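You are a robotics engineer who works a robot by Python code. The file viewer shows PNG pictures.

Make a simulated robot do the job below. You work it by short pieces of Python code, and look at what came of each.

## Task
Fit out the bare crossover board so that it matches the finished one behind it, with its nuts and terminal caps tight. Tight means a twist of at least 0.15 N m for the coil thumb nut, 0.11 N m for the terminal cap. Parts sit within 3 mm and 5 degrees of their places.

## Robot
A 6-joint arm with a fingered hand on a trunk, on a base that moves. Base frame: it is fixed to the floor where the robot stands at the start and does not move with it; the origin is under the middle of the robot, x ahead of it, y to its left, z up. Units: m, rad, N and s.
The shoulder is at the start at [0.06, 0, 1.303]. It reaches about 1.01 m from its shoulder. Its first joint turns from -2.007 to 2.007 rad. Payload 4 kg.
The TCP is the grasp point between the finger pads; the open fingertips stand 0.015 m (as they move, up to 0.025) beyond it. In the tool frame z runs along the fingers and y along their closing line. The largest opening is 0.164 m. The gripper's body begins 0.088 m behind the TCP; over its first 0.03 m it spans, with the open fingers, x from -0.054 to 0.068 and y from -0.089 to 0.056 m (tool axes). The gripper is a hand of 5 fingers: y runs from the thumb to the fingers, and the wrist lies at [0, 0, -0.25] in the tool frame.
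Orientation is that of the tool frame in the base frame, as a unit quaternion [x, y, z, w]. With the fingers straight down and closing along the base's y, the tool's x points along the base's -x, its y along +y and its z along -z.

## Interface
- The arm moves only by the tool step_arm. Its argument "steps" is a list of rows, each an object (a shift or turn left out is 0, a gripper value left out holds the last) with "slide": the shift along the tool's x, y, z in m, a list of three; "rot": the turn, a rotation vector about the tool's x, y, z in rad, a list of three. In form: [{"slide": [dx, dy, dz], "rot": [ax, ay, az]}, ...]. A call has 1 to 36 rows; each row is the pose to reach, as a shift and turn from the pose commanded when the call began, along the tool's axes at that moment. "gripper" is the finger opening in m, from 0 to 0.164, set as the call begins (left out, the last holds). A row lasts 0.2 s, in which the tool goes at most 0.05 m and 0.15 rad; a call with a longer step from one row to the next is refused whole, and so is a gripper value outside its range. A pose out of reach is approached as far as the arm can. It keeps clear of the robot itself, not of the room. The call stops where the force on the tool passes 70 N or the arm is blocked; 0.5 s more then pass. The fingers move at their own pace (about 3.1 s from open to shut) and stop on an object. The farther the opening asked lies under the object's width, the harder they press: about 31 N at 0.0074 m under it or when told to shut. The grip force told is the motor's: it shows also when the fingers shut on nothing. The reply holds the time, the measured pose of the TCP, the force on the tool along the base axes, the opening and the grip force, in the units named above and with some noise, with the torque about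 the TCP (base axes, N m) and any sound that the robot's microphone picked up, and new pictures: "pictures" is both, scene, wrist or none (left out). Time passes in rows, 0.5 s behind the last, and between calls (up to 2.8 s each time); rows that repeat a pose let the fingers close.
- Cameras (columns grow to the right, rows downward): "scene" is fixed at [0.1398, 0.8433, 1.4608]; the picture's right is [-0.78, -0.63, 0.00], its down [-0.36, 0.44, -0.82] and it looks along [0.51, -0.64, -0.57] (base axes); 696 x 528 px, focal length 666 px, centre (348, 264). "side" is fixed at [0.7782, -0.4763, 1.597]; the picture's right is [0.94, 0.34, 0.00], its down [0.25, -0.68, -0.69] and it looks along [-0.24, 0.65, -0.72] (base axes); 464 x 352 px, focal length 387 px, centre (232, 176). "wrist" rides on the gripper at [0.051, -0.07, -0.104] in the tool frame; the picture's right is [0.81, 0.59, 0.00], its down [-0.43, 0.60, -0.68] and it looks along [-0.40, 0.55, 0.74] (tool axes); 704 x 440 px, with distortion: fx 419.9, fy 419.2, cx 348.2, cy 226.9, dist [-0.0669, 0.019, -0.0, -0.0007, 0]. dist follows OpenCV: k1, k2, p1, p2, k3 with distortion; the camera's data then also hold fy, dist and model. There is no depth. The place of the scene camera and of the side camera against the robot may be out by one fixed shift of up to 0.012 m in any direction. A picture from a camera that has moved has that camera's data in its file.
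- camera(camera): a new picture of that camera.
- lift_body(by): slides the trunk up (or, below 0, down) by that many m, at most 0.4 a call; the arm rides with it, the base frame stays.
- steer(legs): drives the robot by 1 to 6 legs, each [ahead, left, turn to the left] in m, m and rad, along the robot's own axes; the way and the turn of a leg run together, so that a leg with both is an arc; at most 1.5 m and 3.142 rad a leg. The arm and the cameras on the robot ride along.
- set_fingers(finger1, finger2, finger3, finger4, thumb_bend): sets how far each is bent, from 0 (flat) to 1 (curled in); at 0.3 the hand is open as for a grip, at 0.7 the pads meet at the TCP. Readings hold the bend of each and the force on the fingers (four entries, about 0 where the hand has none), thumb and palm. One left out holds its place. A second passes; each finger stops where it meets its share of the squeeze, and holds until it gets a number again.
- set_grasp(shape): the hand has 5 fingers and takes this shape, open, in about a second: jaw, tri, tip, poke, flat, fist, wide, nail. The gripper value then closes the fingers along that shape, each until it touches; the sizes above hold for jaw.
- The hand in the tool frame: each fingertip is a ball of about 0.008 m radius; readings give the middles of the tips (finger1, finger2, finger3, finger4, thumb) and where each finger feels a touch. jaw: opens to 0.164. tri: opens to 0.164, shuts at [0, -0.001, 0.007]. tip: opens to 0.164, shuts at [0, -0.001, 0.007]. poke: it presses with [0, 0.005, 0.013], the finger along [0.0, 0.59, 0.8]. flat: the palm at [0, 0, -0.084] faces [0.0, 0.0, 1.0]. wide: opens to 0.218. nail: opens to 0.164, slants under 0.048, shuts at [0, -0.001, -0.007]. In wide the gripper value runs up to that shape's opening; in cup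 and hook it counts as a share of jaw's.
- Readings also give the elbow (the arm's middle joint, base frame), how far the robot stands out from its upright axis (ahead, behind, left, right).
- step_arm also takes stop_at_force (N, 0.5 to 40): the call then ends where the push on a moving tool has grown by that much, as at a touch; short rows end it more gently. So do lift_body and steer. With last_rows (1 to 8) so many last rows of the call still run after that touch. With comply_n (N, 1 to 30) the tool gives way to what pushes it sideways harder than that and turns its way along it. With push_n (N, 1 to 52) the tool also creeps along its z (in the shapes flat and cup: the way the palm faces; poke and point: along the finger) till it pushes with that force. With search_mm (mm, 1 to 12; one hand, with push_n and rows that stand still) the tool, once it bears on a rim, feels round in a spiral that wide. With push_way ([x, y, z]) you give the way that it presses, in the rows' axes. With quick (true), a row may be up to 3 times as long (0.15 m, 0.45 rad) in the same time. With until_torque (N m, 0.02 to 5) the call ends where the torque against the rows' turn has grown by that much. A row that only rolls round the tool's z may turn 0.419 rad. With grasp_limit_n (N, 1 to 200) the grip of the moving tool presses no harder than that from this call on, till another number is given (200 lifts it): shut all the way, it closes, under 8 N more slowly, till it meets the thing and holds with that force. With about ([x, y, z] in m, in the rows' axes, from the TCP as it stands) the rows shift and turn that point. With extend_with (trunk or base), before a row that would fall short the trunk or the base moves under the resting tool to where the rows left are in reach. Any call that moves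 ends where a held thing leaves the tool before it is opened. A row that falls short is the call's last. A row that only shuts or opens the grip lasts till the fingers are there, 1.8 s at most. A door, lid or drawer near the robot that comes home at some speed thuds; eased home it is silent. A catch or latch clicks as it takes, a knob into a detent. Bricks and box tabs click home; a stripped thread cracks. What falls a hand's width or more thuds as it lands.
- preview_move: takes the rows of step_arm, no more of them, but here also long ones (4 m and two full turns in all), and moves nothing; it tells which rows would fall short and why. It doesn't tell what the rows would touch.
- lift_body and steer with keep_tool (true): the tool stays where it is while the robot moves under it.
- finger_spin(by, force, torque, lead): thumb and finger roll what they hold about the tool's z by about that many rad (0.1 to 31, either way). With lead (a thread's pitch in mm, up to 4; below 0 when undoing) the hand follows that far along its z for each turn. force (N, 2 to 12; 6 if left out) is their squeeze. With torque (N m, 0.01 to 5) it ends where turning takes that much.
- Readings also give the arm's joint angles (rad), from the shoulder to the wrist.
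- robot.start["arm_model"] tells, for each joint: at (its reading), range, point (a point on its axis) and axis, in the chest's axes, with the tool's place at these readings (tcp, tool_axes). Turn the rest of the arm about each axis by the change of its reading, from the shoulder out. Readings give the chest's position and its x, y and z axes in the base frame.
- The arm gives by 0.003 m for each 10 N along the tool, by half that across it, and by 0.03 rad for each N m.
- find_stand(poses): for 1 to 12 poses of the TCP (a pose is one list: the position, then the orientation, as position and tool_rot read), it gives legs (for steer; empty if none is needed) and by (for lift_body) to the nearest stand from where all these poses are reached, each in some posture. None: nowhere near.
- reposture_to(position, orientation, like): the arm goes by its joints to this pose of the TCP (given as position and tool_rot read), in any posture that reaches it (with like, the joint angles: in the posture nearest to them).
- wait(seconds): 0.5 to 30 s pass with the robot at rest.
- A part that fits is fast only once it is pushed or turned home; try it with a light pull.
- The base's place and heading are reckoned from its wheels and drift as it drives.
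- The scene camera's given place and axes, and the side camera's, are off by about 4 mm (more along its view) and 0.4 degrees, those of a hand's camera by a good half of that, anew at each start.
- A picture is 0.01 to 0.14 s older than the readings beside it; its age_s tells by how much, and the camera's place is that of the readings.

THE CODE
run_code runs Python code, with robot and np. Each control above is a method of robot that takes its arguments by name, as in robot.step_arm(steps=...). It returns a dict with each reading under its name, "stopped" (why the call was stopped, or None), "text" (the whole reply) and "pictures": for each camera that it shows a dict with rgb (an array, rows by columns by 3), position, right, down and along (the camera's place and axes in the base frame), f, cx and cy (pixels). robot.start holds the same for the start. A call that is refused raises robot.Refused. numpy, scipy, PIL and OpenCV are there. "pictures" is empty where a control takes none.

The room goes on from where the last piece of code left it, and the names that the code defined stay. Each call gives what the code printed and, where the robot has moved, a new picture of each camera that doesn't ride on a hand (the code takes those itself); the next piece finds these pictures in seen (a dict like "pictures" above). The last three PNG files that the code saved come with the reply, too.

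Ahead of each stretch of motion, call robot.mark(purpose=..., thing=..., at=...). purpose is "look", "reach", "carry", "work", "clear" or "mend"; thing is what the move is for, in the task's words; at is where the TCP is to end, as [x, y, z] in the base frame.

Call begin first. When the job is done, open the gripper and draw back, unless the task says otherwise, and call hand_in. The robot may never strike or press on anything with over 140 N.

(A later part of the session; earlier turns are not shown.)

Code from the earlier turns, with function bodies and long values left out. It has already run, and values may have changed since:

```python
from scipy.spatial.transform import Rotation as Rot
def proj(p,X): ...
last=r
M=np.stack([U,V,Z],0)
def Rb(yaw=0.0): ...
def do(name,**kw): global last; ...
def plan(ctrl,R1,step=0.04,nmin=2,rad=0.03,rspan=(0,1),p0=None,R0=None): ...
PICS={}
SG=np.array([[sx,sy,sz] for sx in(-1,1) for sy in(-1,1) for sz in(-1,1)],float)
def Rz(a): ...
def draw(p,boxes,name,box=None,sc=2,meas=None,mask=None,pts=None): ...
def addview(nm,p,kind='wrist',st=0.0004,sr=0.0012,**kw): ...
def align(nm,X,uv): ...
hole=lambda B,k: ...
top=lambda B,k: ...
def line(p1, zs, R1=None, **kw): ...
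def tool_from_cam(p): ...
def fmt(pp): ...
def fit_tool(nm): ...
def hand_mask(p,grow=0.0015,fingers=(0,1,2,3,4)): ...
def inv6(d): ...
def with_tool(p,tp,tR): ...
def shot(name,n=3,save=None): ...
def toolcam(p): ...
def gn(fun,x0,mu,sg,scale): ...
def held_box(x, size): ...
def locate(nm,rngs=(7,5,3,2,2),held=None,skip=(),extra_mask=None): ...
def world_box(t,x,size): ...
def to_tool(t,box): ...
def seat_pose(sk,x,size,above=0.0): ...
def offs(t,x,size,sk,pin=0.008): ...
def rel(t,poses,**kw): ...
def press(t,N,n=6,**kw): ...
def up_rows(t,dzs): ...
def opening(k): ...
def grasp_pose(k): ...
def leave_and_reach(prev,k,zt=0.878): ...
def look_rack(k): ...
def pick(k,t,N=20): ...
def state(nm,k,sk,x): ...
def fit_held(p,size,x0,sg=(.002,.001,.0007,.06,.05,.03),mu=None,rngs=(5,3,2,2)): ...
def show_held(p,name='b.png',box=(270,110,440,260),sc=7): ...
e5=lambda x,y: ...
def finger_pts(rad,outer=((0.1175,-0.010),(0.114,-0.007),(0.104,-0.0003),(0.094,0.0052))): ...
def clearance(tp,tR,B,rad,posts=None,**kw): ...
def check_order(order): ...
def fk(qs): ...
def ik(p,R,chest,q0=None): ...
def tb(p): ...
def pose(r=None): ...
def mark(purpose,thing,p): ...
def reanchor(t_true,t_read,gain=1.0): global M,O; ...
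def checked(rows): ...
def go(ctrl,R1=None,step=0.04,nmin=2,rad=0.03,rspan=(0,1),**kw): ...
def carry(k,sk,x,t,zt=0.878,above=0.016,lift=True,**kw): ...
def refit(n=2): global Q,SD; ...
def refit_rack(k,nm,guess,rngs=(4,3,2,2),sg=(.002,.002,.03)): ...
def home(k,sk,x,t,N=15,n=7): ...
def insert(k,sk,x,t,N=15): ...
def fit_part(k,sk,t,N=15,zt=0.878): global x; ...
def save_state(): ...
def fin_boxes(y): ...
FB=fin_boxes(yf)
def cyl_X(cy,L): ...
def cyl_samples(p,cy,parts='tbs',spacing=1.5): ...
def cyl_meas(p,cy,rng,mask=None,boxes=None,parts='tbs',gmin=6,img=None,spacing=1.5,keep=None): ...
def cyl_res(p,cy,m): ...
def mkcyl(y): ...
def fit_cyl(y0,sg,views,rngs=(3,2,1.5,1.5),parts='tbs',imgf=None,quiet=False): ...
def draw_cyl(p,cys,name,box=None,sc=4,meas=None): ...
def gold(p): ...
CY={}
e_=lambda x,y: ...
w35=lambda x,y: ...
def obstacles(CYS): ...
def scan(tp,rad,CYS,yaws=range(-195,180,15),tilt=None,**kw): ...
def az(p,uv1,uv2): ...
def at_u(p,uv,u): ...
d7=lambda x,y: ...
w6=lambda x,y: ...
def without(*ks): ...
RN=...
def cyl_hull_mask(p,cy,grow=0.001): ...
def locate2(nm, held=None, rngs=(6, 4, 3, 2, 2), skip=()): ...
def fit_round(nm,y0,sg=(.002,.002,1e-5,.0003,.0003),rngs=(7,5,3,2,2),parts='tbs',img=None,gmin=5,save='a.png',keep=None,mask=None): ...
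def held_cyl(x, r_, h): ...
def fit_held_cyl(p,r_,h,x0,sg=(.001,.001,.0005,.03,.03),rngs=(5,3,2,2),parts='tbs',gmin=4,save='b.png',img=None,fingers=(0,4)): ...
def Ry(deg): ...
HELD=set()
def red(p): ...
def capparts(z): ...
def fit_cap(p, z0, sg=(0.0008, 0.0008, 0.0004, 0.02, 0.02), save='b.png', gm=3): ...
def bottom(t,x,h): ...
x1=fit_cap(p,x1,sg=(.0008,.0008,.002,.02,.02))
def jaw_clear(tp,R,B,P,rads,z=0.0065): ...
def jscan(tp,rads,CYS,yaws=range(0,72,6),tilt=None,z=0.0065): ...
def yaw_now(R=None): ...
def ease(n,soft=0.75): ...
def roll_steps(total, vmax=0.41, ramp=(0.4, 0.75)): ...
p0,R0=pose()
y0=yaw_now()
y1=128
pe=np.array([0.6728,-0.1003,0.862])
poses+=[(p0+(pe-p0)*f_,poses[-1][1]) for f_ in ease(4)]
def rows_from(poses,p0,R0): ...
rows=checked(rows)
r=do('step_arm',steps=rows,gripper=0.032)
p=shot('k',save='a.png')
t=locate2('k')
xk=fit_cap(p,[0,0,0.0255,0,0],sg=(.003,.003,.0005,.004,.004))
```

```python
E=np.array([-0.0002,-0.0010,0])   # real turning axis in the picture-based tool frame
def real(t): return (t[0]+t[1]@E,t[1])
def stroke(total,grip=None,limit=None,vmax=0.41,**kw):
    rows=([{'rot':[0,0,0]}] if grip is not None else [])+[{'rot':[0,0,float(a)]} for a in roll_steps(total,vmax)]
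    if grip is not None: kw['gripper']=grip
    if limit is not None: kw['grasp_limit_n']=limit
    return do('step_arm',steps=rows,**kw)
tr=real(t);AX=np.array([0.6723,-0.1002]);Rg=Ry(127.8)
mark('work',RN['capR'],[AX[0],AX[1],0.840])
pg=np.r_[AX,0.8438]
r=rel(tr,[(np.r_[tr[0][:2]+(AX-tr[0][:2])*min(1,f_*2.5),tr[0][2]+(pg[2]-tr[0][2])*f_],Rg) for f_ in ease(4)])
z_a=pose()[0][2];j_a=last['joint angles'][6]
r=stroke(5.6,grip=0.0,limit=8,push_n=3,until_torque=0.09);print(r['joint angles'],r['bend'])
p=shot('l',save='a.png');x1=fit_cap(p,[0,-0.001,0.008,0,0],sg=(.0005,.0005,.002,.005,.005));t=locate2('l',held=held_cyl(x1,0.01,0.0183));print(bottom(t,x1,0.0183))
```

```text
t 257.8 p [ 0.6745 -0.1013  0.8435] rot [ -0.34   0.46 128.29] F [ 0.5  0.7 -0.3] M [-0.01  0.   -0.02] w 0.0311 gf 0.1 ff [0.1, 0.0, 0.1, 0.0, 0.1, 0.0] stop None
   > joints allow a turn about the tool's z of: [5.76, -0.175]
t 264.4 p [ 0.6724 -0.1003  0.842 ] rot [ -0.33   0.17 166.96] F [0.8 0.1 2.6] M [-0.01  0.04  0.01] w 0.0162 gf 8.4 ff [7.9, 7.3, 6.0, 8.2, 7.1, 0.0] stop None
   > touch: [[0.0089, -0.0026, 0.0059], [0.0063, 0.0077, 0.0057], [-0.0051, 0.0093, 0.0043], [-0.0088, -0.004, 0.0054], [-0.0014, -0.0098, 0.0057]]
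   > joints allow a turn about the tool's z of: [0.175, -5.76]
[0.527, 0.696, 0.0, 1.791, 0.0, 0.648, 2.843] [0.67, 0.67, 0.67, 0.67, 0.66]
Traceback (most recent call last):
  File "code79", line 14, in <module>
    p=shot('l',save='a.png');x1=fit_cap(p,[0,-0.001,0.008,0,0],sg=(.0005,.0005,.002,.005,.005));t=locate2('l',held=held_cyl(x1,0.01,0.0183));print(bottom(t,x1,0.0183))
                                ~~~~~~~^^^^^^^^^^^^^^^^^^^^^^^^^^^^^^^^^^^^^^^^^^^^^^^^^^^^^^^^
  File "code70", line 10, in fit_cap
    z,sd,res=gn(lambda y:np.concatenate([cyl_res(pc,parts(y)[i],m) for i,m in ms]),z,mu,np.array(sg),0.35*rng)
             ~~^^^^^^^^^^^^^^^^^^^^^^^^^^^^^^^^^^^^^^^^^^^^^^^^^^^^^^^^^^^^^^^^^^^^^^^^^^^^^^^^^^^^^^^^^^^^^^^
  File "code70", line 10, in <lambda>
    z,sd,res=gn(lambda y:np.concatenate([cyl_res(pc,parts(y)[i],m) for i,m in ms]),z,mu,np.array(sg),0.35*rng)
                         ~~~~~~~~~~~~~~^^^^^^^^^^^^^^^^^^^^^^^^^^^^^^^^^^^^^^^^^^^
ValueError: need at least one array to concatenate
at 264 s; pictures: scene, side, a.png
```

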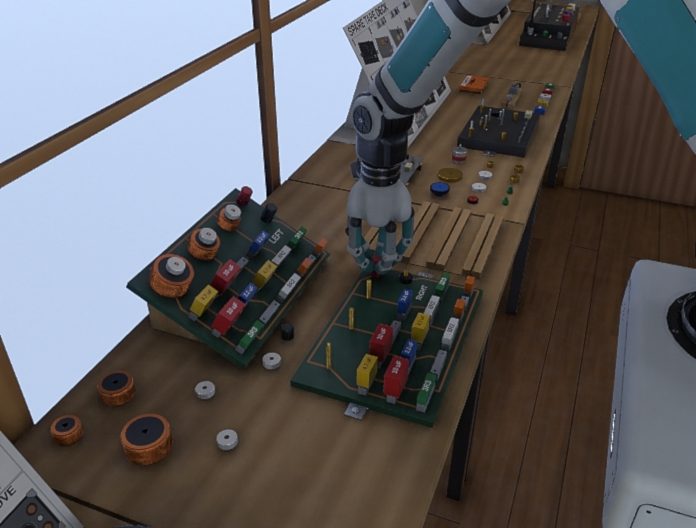

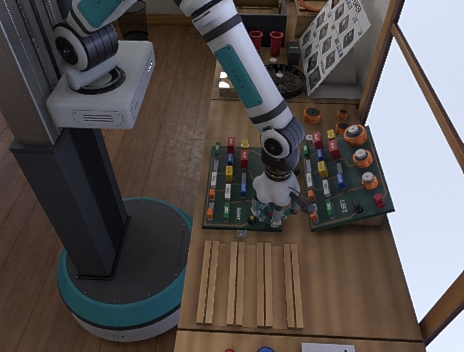

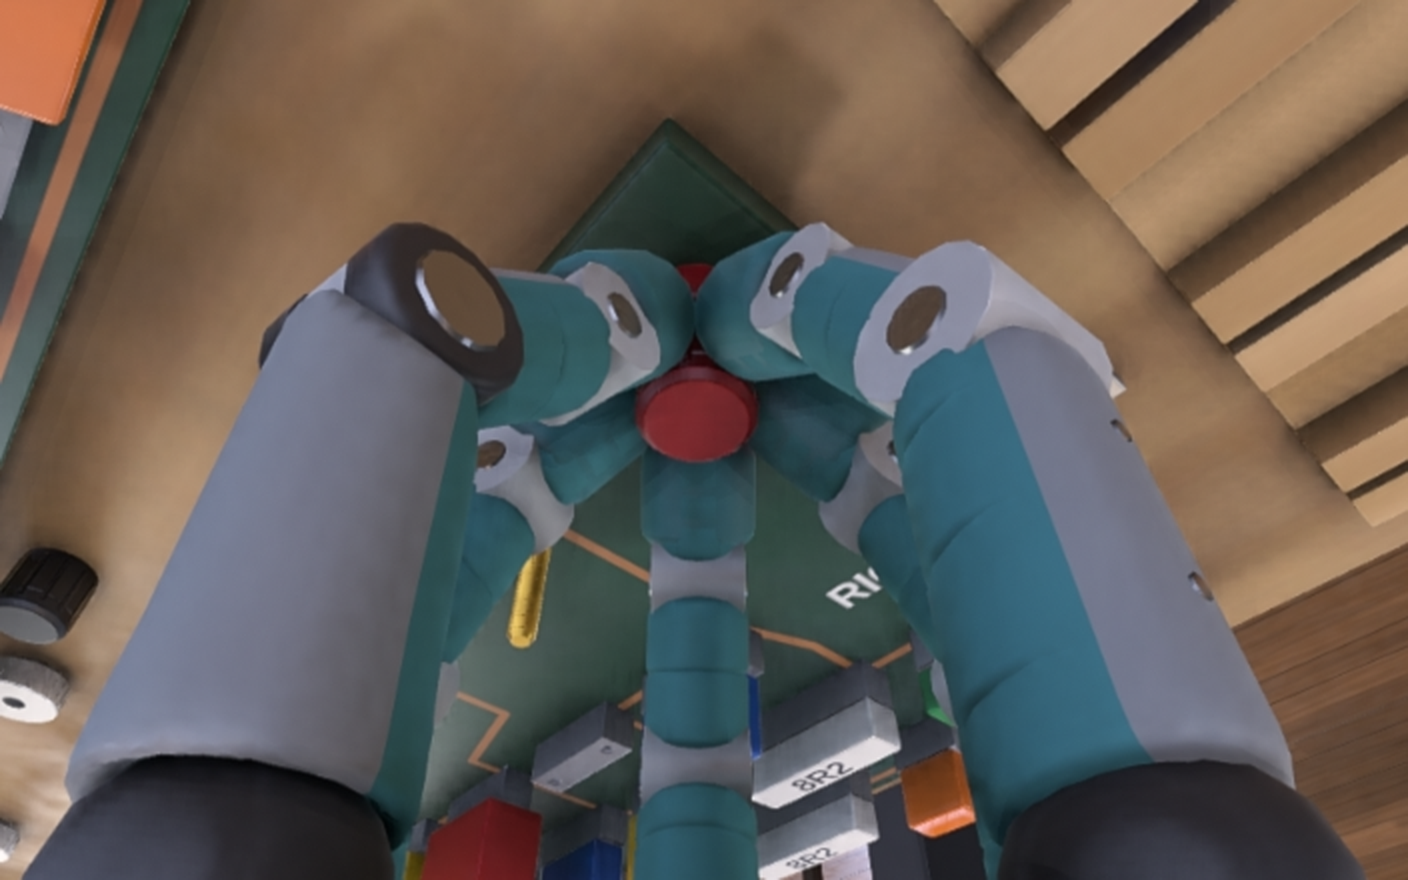

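```python
def top_height(nm,axis_xy,z0,rt=0.0083,parts='t',save='b.png',rngs=(4,3,2,1.5),gmin=3,keep=None):
    # height of a disc whose axis is known
    p=PICS[nm];pc=p['pc'];y=np.array([axis_xy[0],axis_xy[1],z0,rt]);mu=y.copy();mk=lambda y:(np.array([y[0],y[1],y[2]-0.002]),np.eye(3),y[3],0.002)
    for rng in rngs:
        m=cyl_meas(pc,mk(y),rng,None,None,parts,gmin,None,1.0,keep)
        y,sd,res=gn(lambda z:cyl_res(pc,mk(z),m),y,mu,np.array([.0001,.0001,.003,.0002]),0.35*rng)
    print('top',np.round(y,4),len(res),round(np.median(np.abs(res)),2))
    if save:
        uv=proj(pc,[y[:3]])[0];hw=max(50,rt*4200);draw(pc,{},save,box=(uv[0]-hw,uv[1]-hw,uv[0]+hw,uv[1]+hw),sc=400/hw,pts=cyl_X(mk(y),cyl_samples(pc,mk(y),'t',1.5)[0]),meas={'m':m})
    return y
t=locate2('l',held=held_cyl(np.array([0,-0.001,0.008,0,0]),0.01,0.0183))
for nm in('i','j','k','l'): top_height(nm,AX,0.8445,save='b.png' if nm=='l' else None)
```

```text
tool [ 0.6743 -0.1012  0.8428] yaw 167.1 z axis [ 0.4  -0.23] vs read [ 0.64 -1.53  0.65] n 390 res 0.29
top [ 0.6723 -0.1002  0.8455  0.0086] 147 0.27
top [ 0.6722 -0.1001  0.8424  0.0081] 78 0.47
top [ 0.6723 -0.1002  0.8451  0.0086] 128 0.2
top [ 0.6724 -0.1001  0.8428  0.0083] 89 0.54
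at 264 s; pictures: b.png
```

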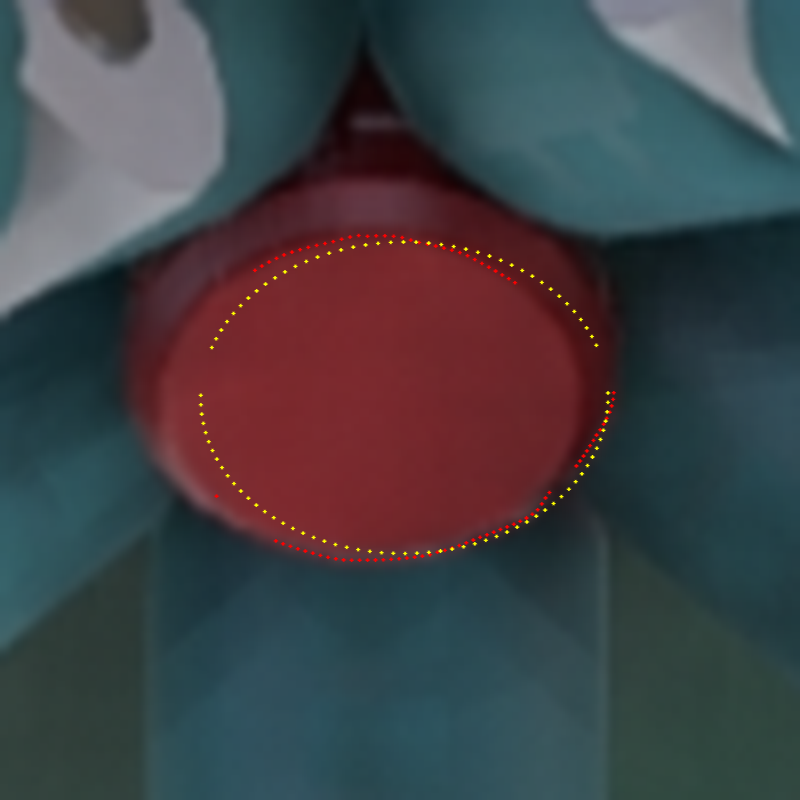

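```python
def stack_height(nm,ztop0=0.845,zb=0.8131,rb=0.0108,rt=0.0083,half=0.002,save=None):
    # cap top over the foot of its base, from the near foot edge and both edges of the top face; hand pose from the readings
    p=PICS[nm];pc=toolcam(p);tz=p['tool'][0][2]-0.0003;Rc=Rb().T
    mk=lambda y:((np.array([y[0],y[1],tz-zb]),Rc,rb,0.008),(np.array([y[0],y[1],tz-y[2]+0.002]),Rc,rt,0.002))
    y=np.array([0,-0.001,ztop0]) if nm!='k' else np.array([-0.0005,-0.002,ztop0]);mu=y.copy()
    for rng in(5,3,2,1.5):
        c1,c2=mk(y)
        m1=cyl_meas(pc,c1,rng,None,None,'b',4,None,0.5,keep=lambda X,K:np.abs((X-c1[0])@pc['right'])<half)
        m2=cyl_meas(pc,c2,rng,None,None,'t',3,None,0.7,keep=lambda X,K:(np.abs((X-c2[0])@pc['right'])<0.004)|((K=='n')&(np.abs((X-c2[0])@pc['right'])<0.006)))
        y,sd,res=gn(lambda z:np.r_[cyl_res(pc,mk(z)[0],m1)*2,cyl_res(pc,mk(z)[1],m2)],y,mu,np.array([.002,.002,.004]),0.35*rng)
    print(nm,np.round(y*1000,2),round(np.median(np.abs(res)),2))
    if save:
        c1,c2=mk(y);uv=proj(pc,[c2[0]])[0];draw(pc,{},save,box=(uv[0]-60,uv[1]-90,uv[0]+60,uv[1]+40),sc=7,pts=np.r_[cyl_X(c1,cyl_samples(pc,c1,'b',1.5)[0]),cyl_X(c2,cyl_samples(pc,c2,'t',1.5)[0])],meas={'a':m1,'b':m2})
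    return y
for nm in('i','j','k','l'): stack_height(nm,save='b.png' if nm=='l' else None)
```

```text
i [ -2.07  -1.31 843.75] 0.36
j [  0.66  -0.25 844.7 ] 0.22
k [ -1.1   -2.32 845.63] 0.15
l [ -0.38  -0.49 844.63] 0.17
at 264 s; pictures: b.png
```

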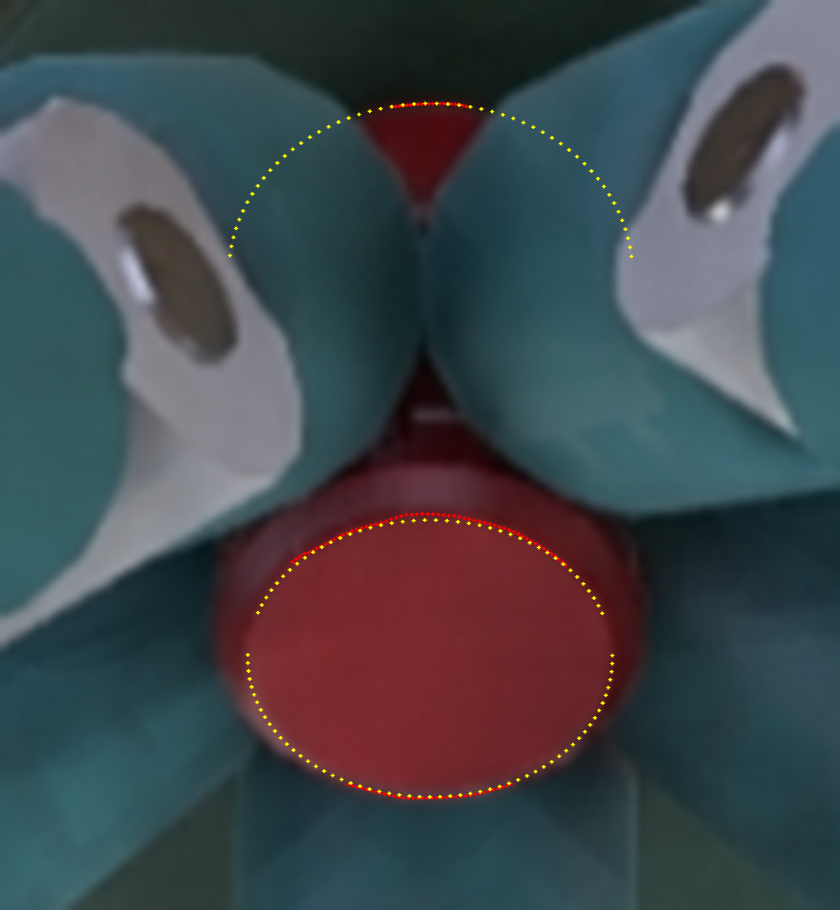

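```python
def wind_back(opening,rise=0.0008,j_to=-2.80,shift=(0,0)):
    tot=j_to-last['joint angles'][6];sl=[float(shift[0]),float(shift[1]),-rise]
    rows=[{'slide':[0,0,0]},{'slide':sl}]+[{'slide':sl,'rot':[0,0,float(a)]} for a in roll_steps(tot)]
    return do('step_arm',steps=rows,gripper=opening)
def run_down(limit=6,thr=0.09,push=2,j_to=2.84):
    j0=last['joint angles'][6]
    r=stroke(j_to-j0,grip=0.0,limit=limit,push_n=push,until_torque=thr);print('turned',round(r['joint angles'][6]-j0,2));return r
for i in range(2):
    wind_back(0.027)
    p=shot('m%d'%i,save='a.png' if i==0 else 'b.png');stack_height('m%d'%i)
    r=run_down()
    if r['stopped']: break
p=shot('n',save='c.png');stack_height('n')
```

```text
t 269.2 p [ 0.674  -0.1001  0.8408] rot [ -0.23  -0.17 130.65] F [0.6 0.1 0.2] M [0.   0.01 0.01] w 0.0264 gf 0.0 ff [0.0, 0.0, 0.0, 0.0, 0.0, 0.0] stop None
   > joints allow a turn about the tool's z of: [5.76, -0.175]
m0 [  0.61  -0.94 844.76] 0.08
t 275.4 p [ 0.6743 -0.1005  0.8375] rot [ -0.33   0.17 166.47] F [0.3 1.6 2. ] M [-0.01 -0.01  0.01] w 0.0165 gf 5.8 ff [6.1, 6.7, 5.0, 7.0, 5.6, 0.0] stop None
   > touch: [[0.0099, -0.0031, 0.0076], [0.006, 0.0066, 0.0069], [-0.0051, 0.0071, 0.0061], [-0.0094, -0.0041, 0.0057], [0.0003, -0.0099, 0.0052]]
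   > joints allow a turn about the tool's z of: [0.175, -5.76]
turned 5.66
t 280.1 p [ 0.674  -0.1001  0.838 ] rot [  0.     0.   130.24] F [-0.1  0.   0.4] M [-0.02 -0.03 -0.03] w 0.0268 gf 0.1 ff [0.1, 0.1, 0.0, 0.0, 0.1, 0.0] stop None
   > joints allow a turn about the tool's z of: [5.76, -0.175]
m1 [  0.07  -2.02 843.47] 0.12
t 286.7 p [ 0.6742 -0.1009  0.8372] rot [ -0.5   -0.16 166.23] F [-0.7 -2.6  1.9] M [-0.01  0.03  0.02] w 0.0154 gf 5.5 ff [6.9, 6.2, 5.6, 5.1, 6.4, 0.0] stop None
   > touch: [[0.0082, -0.0037, 0.007], [0.0059, 0.0064, 0.0075], [-0.0055, 0.0067, 0.0064], [-0.0102, -0.0018, 0.0063], [-0.0007, -0.0103, 0.0058]]
   > joints allow a turn about the tool's z of: [0.175, -5.76]
turned 5.65
n [  0.    -1.71 842.74] 0.08
at 287 s; pictures: scene, side, a.png, b.png, c.png
```

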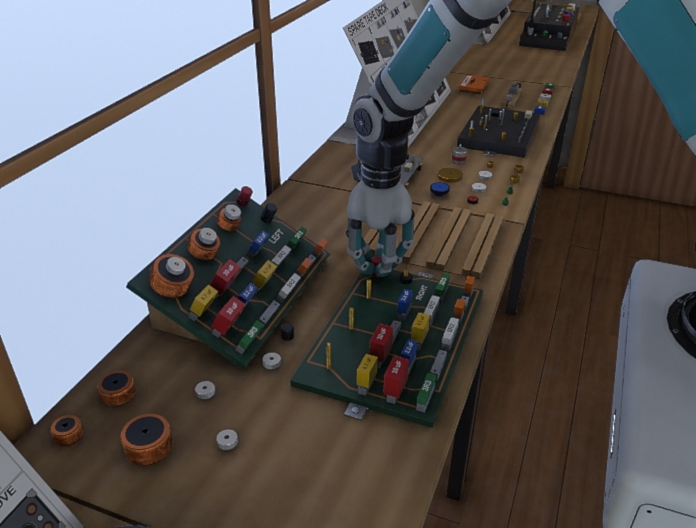

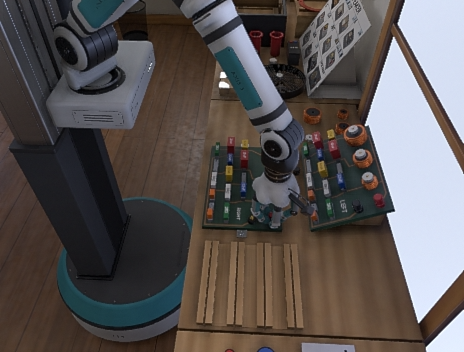

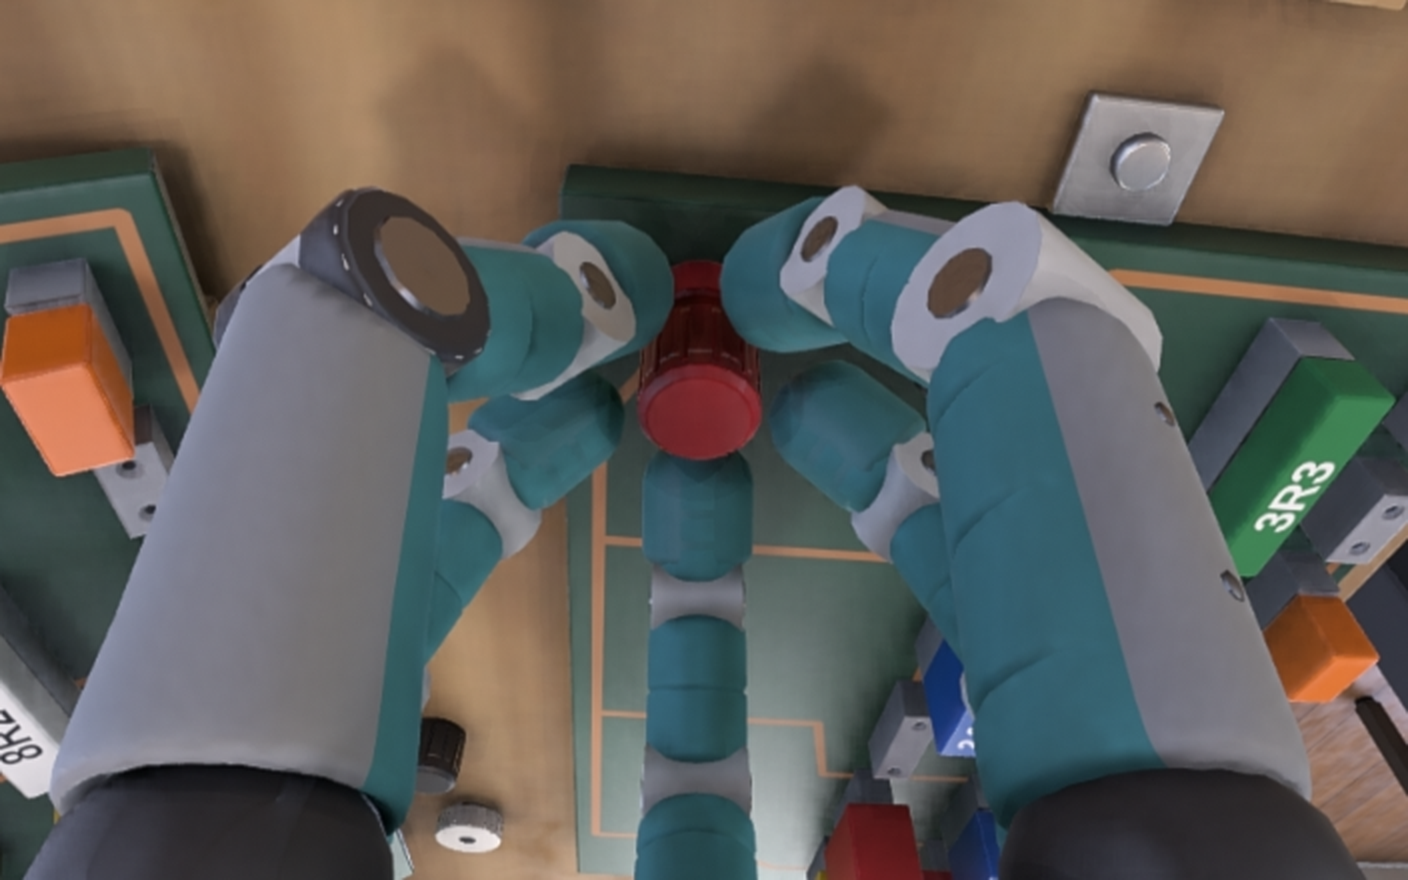

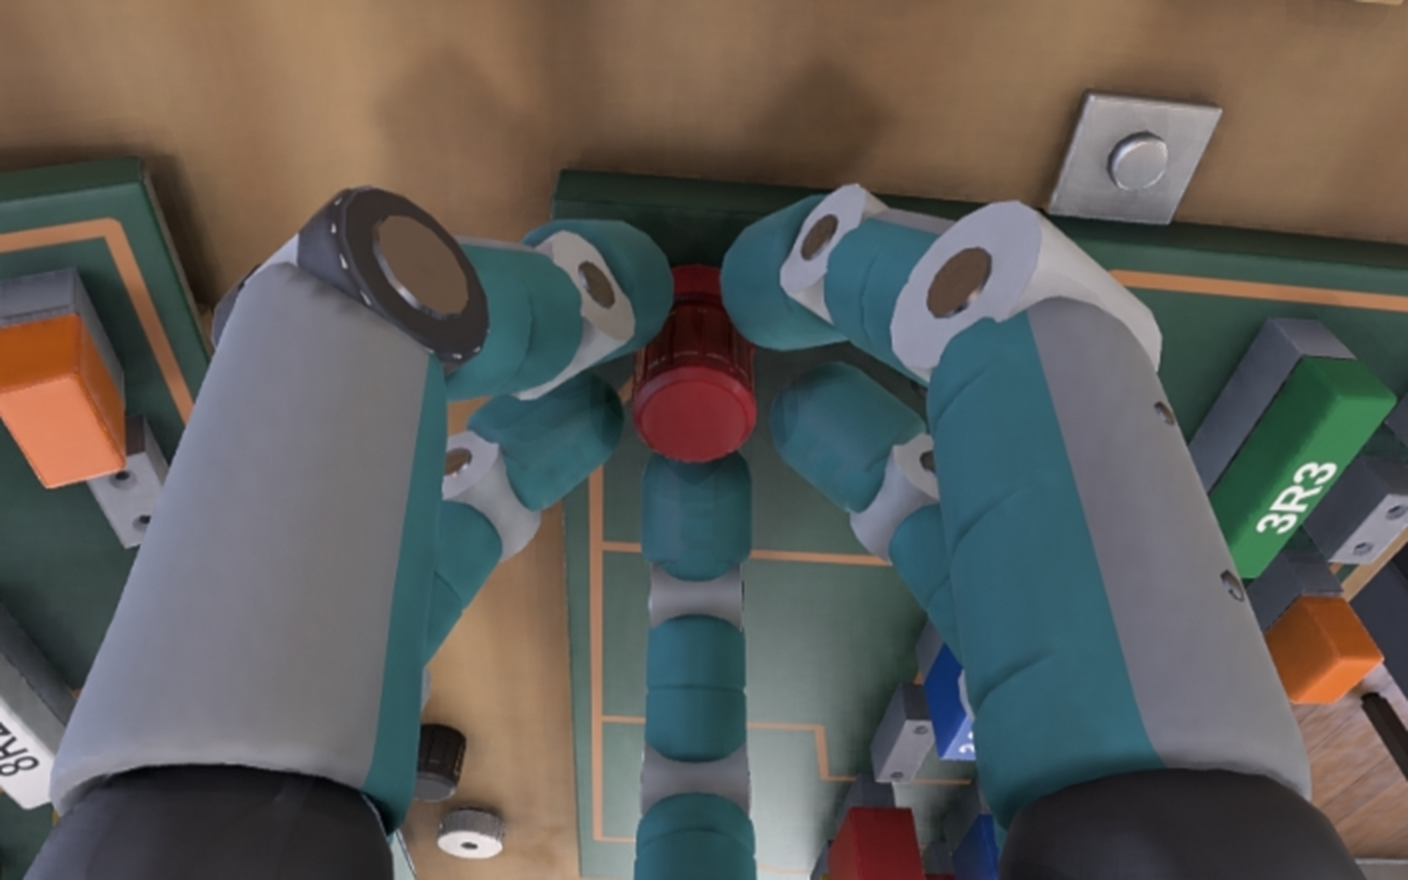

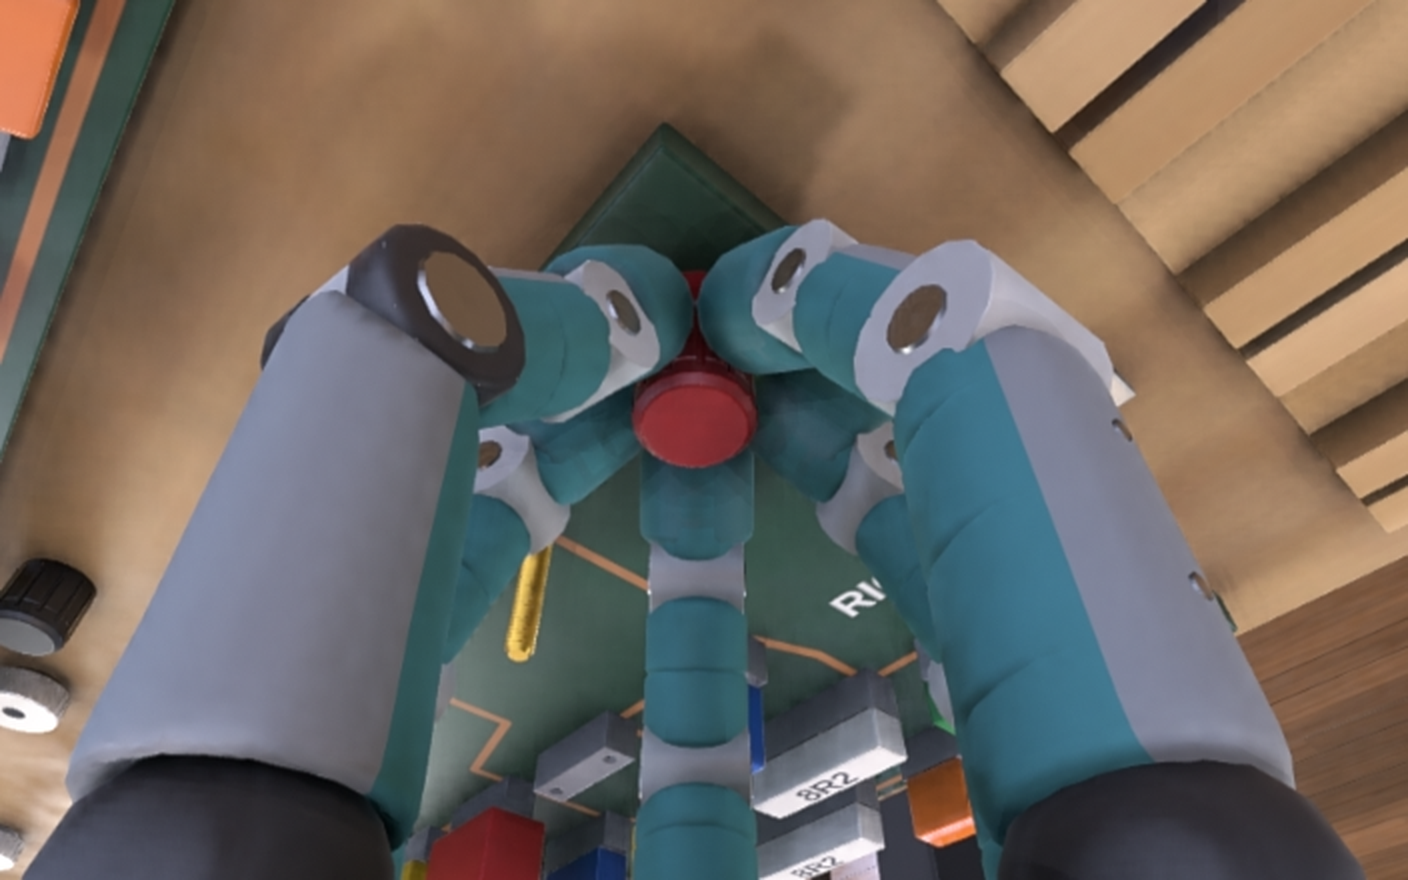

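```python
for i in range(2):
    wind_back(0.027,rise=0.0014)
    r=run_down()
    p=shot('n',save='c.png');stack_height('n')
    if r['stopped']: break
```

```text
t 291.5 p [ 0.672  -0.0988  0.8389] rot [ -0.29   0.15 130.65] F [-0.2 -0.3 -0.4] M [0.   0.01 0.02] w 0.0266 gf 0.1 ff [0.0, 0.0, 0.1, 0.0, 0.1, 0.1] stop None
   > joints allow a turn about the tool's z of: [5.76, -0.175]
t 294.0 p [ 0.6737 -0.1004  0.8377] rot [-0.27 -0.05 64.93] F [-1.4 -0.6  0.4] M [-0.01 -0.04  0.12] w 0.0144 gf 6.3 ff [5.0, 6.4, 6.6, 5.1, 6.9, 0.0] stop stopped in row 6: the torque grew by the amount asked; the commanded pose is now the measured one
   > touch: [[0.007, -0.0028, 0.0063], [0.0062, 0.0073, 0.0076], [-0.0056, 0.0077, 0.0065], [-0.0096, -0.0044, 0.006], [-0.0001, -0.0103, 0.0063]]
   > joints allow a turn about the tool's z of: [4.538, -1.222]
   > stopped in row 6: the torque grew by the amount asked; the commanded pose is now the measured one
turned 1.15
n [ -0.59  -1.14 842.36] 0.13
at 294 s; pictures: scene, side, c.png
```

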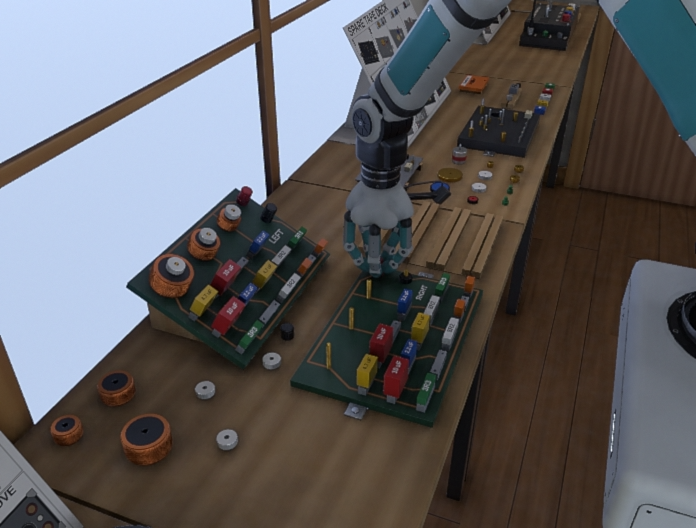

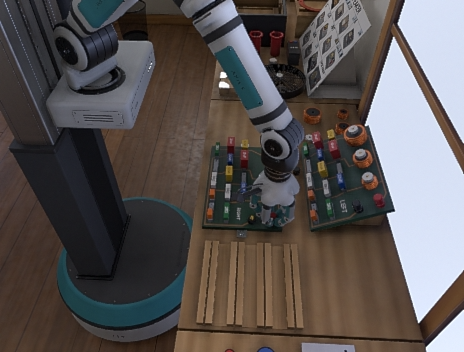

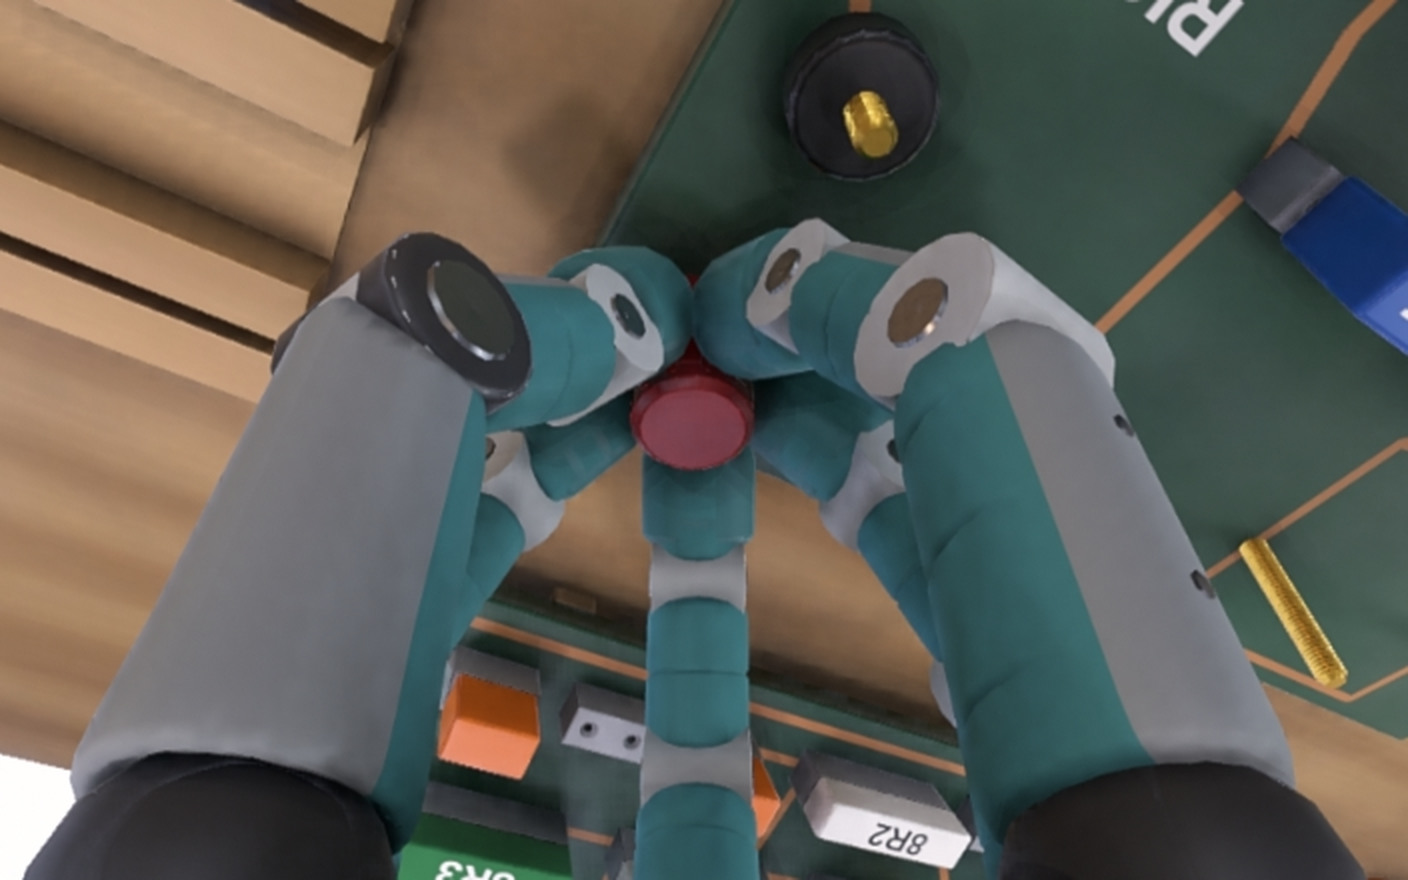

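```python
def mz(r=None): return (M@np.array((r or last)['moment']))[2]
j0=last['joint angles'][6]
r=do('step_arm',steps=[{'rot':[0,0,0.03*i]} for i in range(1,11)],until_torque=0.06,grasp_limit_n=8);print('turned',r['joint angles'][6]-j0)
c=robot.camera(camera='wrist');print(c['text'])
```

```text
t 295.4 p [ 0.6735 -0.1009  0.8378] rot [-0.41  0.15 59.64] F [-0.9  0.4  0.1] M [-0.   -0.04  0.18] w 0.0136 gf 7.5 ff [7.1, 9.4, 9.4, 7.0, 8.3, 0.0] stop stopped in row 5: the torque grew by the amount asked; the commanded pose is now the measured one
   > touch: [[0.0086, -0.0033, 0.0058], [0.0066, 0.0067, 0.0073], [-0.0064, 0.0086, 0.0062], [-0.01, -0.0035, 0.0058], [-0.0006, -0.0094, 0.0063]]
   > joints allow a turn about the tool's z of: [4.538, -1.396]
   > stopped in row 5: the torque grew by the amount asked; the commanded pose is now the measured one
turned 0.09299999999999997
taken
at 295 s; pictures: scene, side
```

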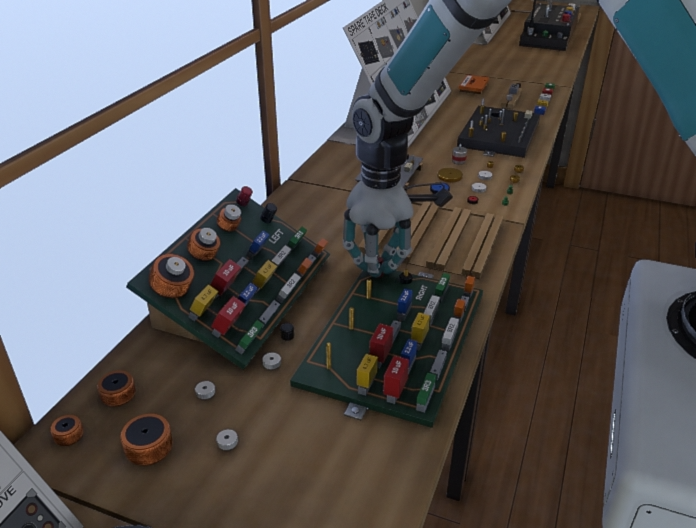

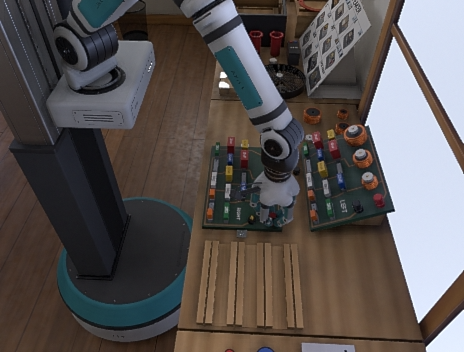

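```python
CY['capR']=np.array([0.6724,-0.1002,0.8236,0.010,0.8422]);HELD.discard('capR');RN_all=dict(RN)
CY['red']=np.array([0.6724,-0.1002,0.8215,0.003,0.8335]);CY['redb'][:2]=[0.6724,-0.1002];CY['blk'][:2]=[0.6224,-0.0999];CY['blkb'][:2]=[0.6224,-0.0999]
for k_,(c_,R,hs) in FB.items():
    if k_.startswith('f') and ('C' in k_ or k_ in('fboard','fpB2','fpB3','fpB1')):
        X=c_+(SG*hs)@R.T;i=np.argmin(X[:,0]);print(k_,'v %.4f..%.4f'%(X[:,1].min(),X[:,1].max()),'front corner u %.4f z %.4f'%(X[i,0],X[i,2]),'top %.4f'%X[:,2].max())
CY['capK']=np.array([0.747,0.0835,0.803,0.010,0.8213]);CY['nutC']=np.array([0.7418,0.1485,0.803,0.0125,0.8125])
wo=lambda *n:{k:v for k,v in CY.items() if k not in n}
print('top press capK');
for du in (0,-0.002,-0.004):
    jscan([0.747+du,0.0835,0.836],[0.008],wo('capK'),yaws=range(-36,40,6))
print('grasp capK')
for u_ in (0.729,0.731,0.733):
  for v_ in (0.0835,0.09,0.095):
    print(u_,v_,end='');jscan([u_,v_,0.8225],[0.018,0.0215],wo('capK'),yaws=range(-18,20,6))
print('top press nutC')
for du in (0,-0.003,-0.006):
    jscan([0.7418+du,0.1485,0.8275],[0.008],wo('nutC','capK'),yaws=range(-36,40,6))
```

```text
fpB1 v 0.1274..0.1667 front corner u 0.7877 z 0.8797 top 0.8889
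fpB2 v 0.0759..0.1082 front corner u 0.7965 z 0.8711 top 0.8768
fpB3 v 0.0206..0.0541 front corner u 0.7922 z 0.8744 top 0.8819
fC1 v 0.1183..0.1659 front corner u 0.7715 z 0.8339 top 0.8391
fpC1 v 0.1183..0.1659 front corner u 0.7662 z 0.8434 top 0.8488
fC2 v 0.0563..0.1039 front corner u 0.7713 z 0.8339 top 0.8391
fC3 v -0.0053..0.0423 front corner u 0.7712 z 0.8339 top 0.8391
fpC3 v -0.0054..0.0423 front corner u 0.7658 z 0.8435 top 0.8489
fC4 v -0.0455..-0.0234 front corner u 0.7710 z 0.8339 top 0.8391
fpC4 v -0.0442..-0.0246 front corner u 0.7630 z 0.8488 top 0.8542
fC5 v -0.0773..-0.0552 front corner u 0.7710 z 0.8339 top 0.8391
fC6 v -0.1092..-0.0871 front corner u 0.7709 z 0.8339 top 0.8391
fpC6 v -0.1080..-0.0883 front corner u 0.7628 z 0.8488 top 0.8542
fboard v -0.1209..0.1796 front corner u 0.7634 z 0.8168 top 0.9090
top press capK
  -36:-3(fpB2) -30:-2(fpB2) -24:-2(fpB2) -18:-0(fpB2) -12:1(fpB2) -6:2(fC2) 0:3(fpB3) 6:2(fC2) 12:2(fC2) 18:1(fC2) 24:-2(fpB2) 30:-2(fpB2) 36:-3(fpB2)
  -36:-1(fpB2) -30:-0(fpB2) -24:0(fpB2) -18:1(fpB2) -12:3(fpB2) -6:4(fC2) 0:5(fC2) 6:4(fC2) 12:3(fC2) 18:3(fC2) 24:0(fpB2) 30:-0(fpB2) 36:-1(fpB2)
  -36:1(fpB2) -30:2(fpB2) -24:2(fpB2) -18:3(fpB2) -12:5(fC2) -6:5(fC2) 0:6 6:5(fC2) 12:5(fC2) 18:4(fC2) 24:2(fpB2) 30:2(fpB2) 36:1(fpB2)
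grasp capK
0.729 0.0835  -18:-0(fC2) -12:1(fC2) -6:1(board) 0:1(board) 6:1(fpC1) 12:1(fC2) 18:-0(fC2)
0.729 0.09  -18:0(fC2) -12:1(fC2) -6:-0(fpC1) 0:-3(fpC1) 6:-2(fpC1) 12:1(fC2) 18:-0(fC2)
0.729 0.095  -18:0(fC2) -12:-2(fpC1) -6:-5(fpC1) 0:-4(fpC1) 6:-2(fpC1) 12:1(fC2) 18:-0(fC2)
0.731 0.0835  -18:-1(fC2) -12:-0(fC2) -6:1(fC2) 0:2(fpC1) 6:-0(fpC1) 12:-0(fC2) 18:-2(fC2)
0.731 0.09  -18:-1(fC2) -12:-0(fC2) -6:-1(fpC1) 0:-4(fpC1) 6:-4(fpC1) 12:-0(fpC1) 18:-2(fC2)
0.731 0.095  -18:-1(fC2) -12:-2(fpC1) -6:-5(fpC1) 0:-6(fpC1) 6:-4(fpC1) 12:-0(fpC1) 18:-1(fC2)
0.733 0.0835  -18:-2(fC2) -12:-2(fC2) -6:-1(fC2) 0:1(fC2) 6:-1(fpC1) 12:-2(fC2) 18:-3(fC2)
0.733 0.09  -18:-2(fC2) -12:-2(fC2) -6:-2(fpC1) 0:-4(fpC1) 6:-5(fpC1) 12:-2(fpC1) 18:-3(fC2)
0.733 0.095  -18:-2(fC2) -12:-3(fpC1) -6:-6(fpC1) 0:-7(fpC1) 6:-5(fpC1) 12:-2(fpC1) 18:-3(fC2)
top press nutC
  -36:-8(fpC1) -30:-8(fpC1) -24:-8(fpC1) -18:-8(fpC1) -12:-8(fpC1) -6:-7(fpC1) 0:-6(fpC1) 6:-7(fpC1) 12:-8(fpC1) 18:-8(fpC1) 24:-8(fpC1) 30:-8(fpC1) 36:-8(fpC1)
  -36:-7(fpC1) -30:-7(fpC1) -24:-7(fpC1) -18:-7(fpC1) -12:-6(fpC1) -6:-6(fpC1) 0:-5(fpC1) 6:-6(fpC1) 12:-6(fpC1) 18:-7(fpC1) 24:-7(fpC1) 30:-7(fpC1) 36:-7(fpC1)
  -36:-6(fpC1) -30:-6(fpC1) -24:-6(fpC1) -18:-5(fpC1) -12:-5(fpC1) -6:-4(fpC1) 0:-2(fpC1) 6:-4(fpC1) 12:-5(fpC1) 18:-5(fpC1) 24:-6(fpC1) 30:-6(fpC1) 36:-6(fpC1)
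at 295 s; pictures: none, as the robot has not moved
```

```python
p=PICS['k'];B,P=obstacles(CY)
draw(p['pc'],{k:v for k,v in B.items() if k in('board','fboard','fC1','fC2','fC3','fC4','fpC1','fpC3','fpC4','fpC6','fC6','fC5')},'a.png')
from scipy.optimize import minimize
def jc(tp,yaw,tilt,rads,B,P,z=0.0065):
    R=Rot.from_rotvec([0,np.radians(-tilt),0]).as_matrix()@Ry(yaw);return jaw_clear(tp,R,B,P,rads,z),R
B,P=obstacles(wo('capK','nutC'));B['table']=(np.array([0.7,0,0.793]),np.eye(3),np.array([0.3,0.6,0.01]))
for tilt in (0,4,8,12):
    best=[]
    for u_ in np.arange(0.727,0.7421,0.002):
        for v_ in np.arange(0.06,0.095,0.005):
            R=Rot.from_rotvec([0,np.radians(-tilt),0]).as_matrix()@Ry(0)
            tp=np.array([u_,v_,0.8160])-R[:,2]*0.0065
            c=jaw_clear(tp,R,B,P,[0.018,0.021]);best.append((c[0][0],round(u_,3),round(v_,3),c))
    best.sort(key=lambda a:-a[0]);print(tilt,R[:,2],[(float(b[0]),float(b[1]),float(b[2]),b[3][0][2],b[3][1][2]) for b in best[:4]])
```

```text
0 [ 0.  0. -1.] [(3.0, 0.731, 0.08, 'fC2', 'board'), (1.4, 0.729, 0.08, 'board', 'fC2'), (1.3, 0.729, 0.085, 'fpC1', 'board'), (1.3, 0.733, 0.08, 'fC2', 'fC2')]
4 [ 0.0698  0.     -0.9976] [(3.2, 0.733, 0.08, 'board', 'table'), (2.0, 0.735, 0.08, 'fC2', 'fC2'), (1.9, 0.731, 0.08, 'board', 'table'), (1.9, 0.731, 0.085, 'board', 'fpC1')]
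8 [ 0.1392  0.     -0.9903] [(2.1, 0.735, 0.075, 'table', 'fpC3'), (2.1, 0.735, 0.08, 'table', 'board'), (2.1, 0.735, 0.085, 'table', 'fpC1'), (1.9, 0.737, 0.08, 'fC2', 'fC2')]
12 [ 0.2079  0.     -0.9781] [(0.6, 0.735, 0.075, 'table', 'board'), (0.6, 0.735, 0.08, 'table', 'board'), (0.6, 0.735, 0.085, 'table', 'board'), (0.6, 0.735, 0.09, 'table', 'fpC1')]
at 295 s; pictures: a.png
```

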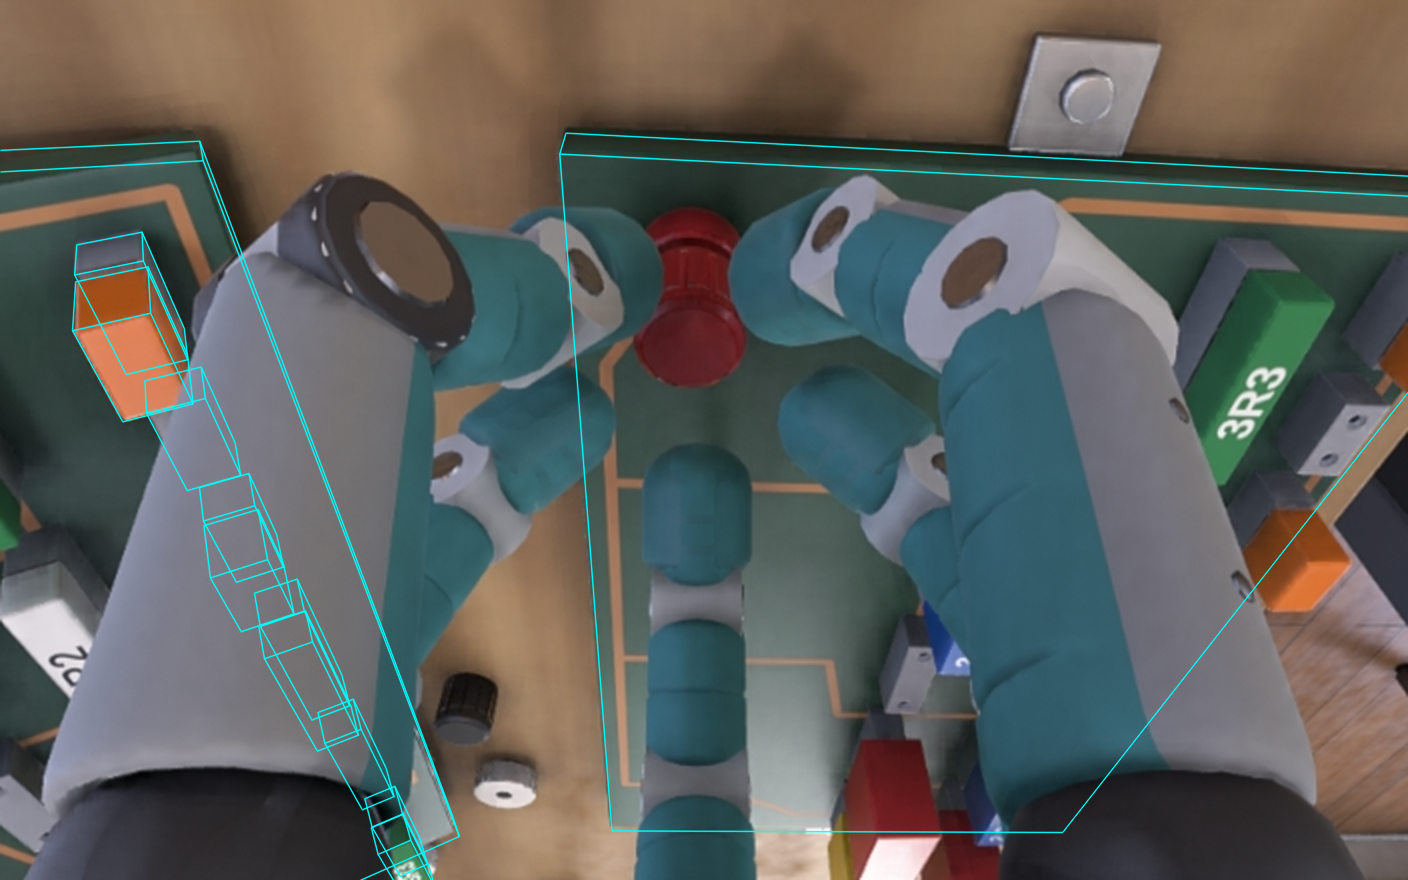

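```python
def path_clear(rows,p0,R0,CYS,rads,sub=2,table=True,z=0.0065):
    B,P=obstacles(CYS);worst=(99,)
    if table: B['table']=(np.array([0.7,0,0.793]),np.eye(3),np.array([0.3,0.6,0.01]))
    prev=(np.zeros(3),np.zeros(3))
    for i,w in enumerate(rows):
        cur=(np.array(w.get('slide',[0,0,0])),np.array(w.get('rot',[0,0,0])))
        for s_ in np.arange(1,sub+1)/sub:
            sl=prev[0]+(cur[0]-prev[0])*s_;ro=prev[1]+(cur[1]-prev[1])*s_
            c=jaw_clear(p0+R0@sl,R0@Rot.from_rotvec(ro).as_matrix(),B,P,rads(i) if callable(rads) else rads,z)[0]
            if c[0]<worst[0]: worst=(float(c[0]),c[1],c[2],i)
        prev=cur
    return worst
p0,R0=pose();ph=np.array([0.7445,0.0835,0.866])
rows=plan([[p0[0],p0[1],0.876],[0.735,0.0835,0.876],ph],Ry(0),step=0.035,rad=0.02,rspan=(0.1,0.8),p0=p0,R0=R0)
print(len(rows),path_clear(rows,p0,R0,wo('capR','red','redb'),[0.0215]),path_clear(rows[3:],p0,R0,CY,[0.0215],sub=1))
mark('clear',RN['capR'],p0+[0,0,0.03])
do('step_arm',steps=[{'slide':[0,0,0]}],gripper=0.027)
mark('reach',RN['capK'],[0.745,0.0835,0.836])
r=do('step_arm',steps=checked(rows))
p=shot('h_capK',save='a.png');t=locate2('h_capK')
```

```text
15 (12.1, 'f3', 'fpB3', 14) (12.1, 'f3', 'fpB3', 11)
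t 296.9 p [ 0.6736 -0.1007  0.8381] rot [-0.41  0.15 59.4 ] F [-0.2 -1.  -0.4] M [ 0.   -0.02 -0.02] w 0.0278 gf 0.0 ff [0.1, 0.1, 0.0, 0.1, 0.0, 0.1] stop None
   > mean force: [-0.48, -0.01, 0.12]
   > joints allow a turn about the tool's z of: [4.538, -1.396]
t 300.3 p [0.7441 0.0855 0.8668] rot [-0.28 -0.2  -0.25] F [-0.4  0.3  0.7] M [0.04 0.03 0.01] w 0.0273 gf 0.1 ff [0.0, 0.1, 0.1, 0.1, 0.0, 0.0] stop None
   > joints allow a turn about the tool's z of: [3.142, -2.793]
tool [0.7435 0.0849 0.8651] yaw -0.2 z axis [ 0.16 -0.4 ] vs read [-0.98 -1.28 -1.86] n 665 res 0.11
at 300 s; pictures: scene, side, a.png
```

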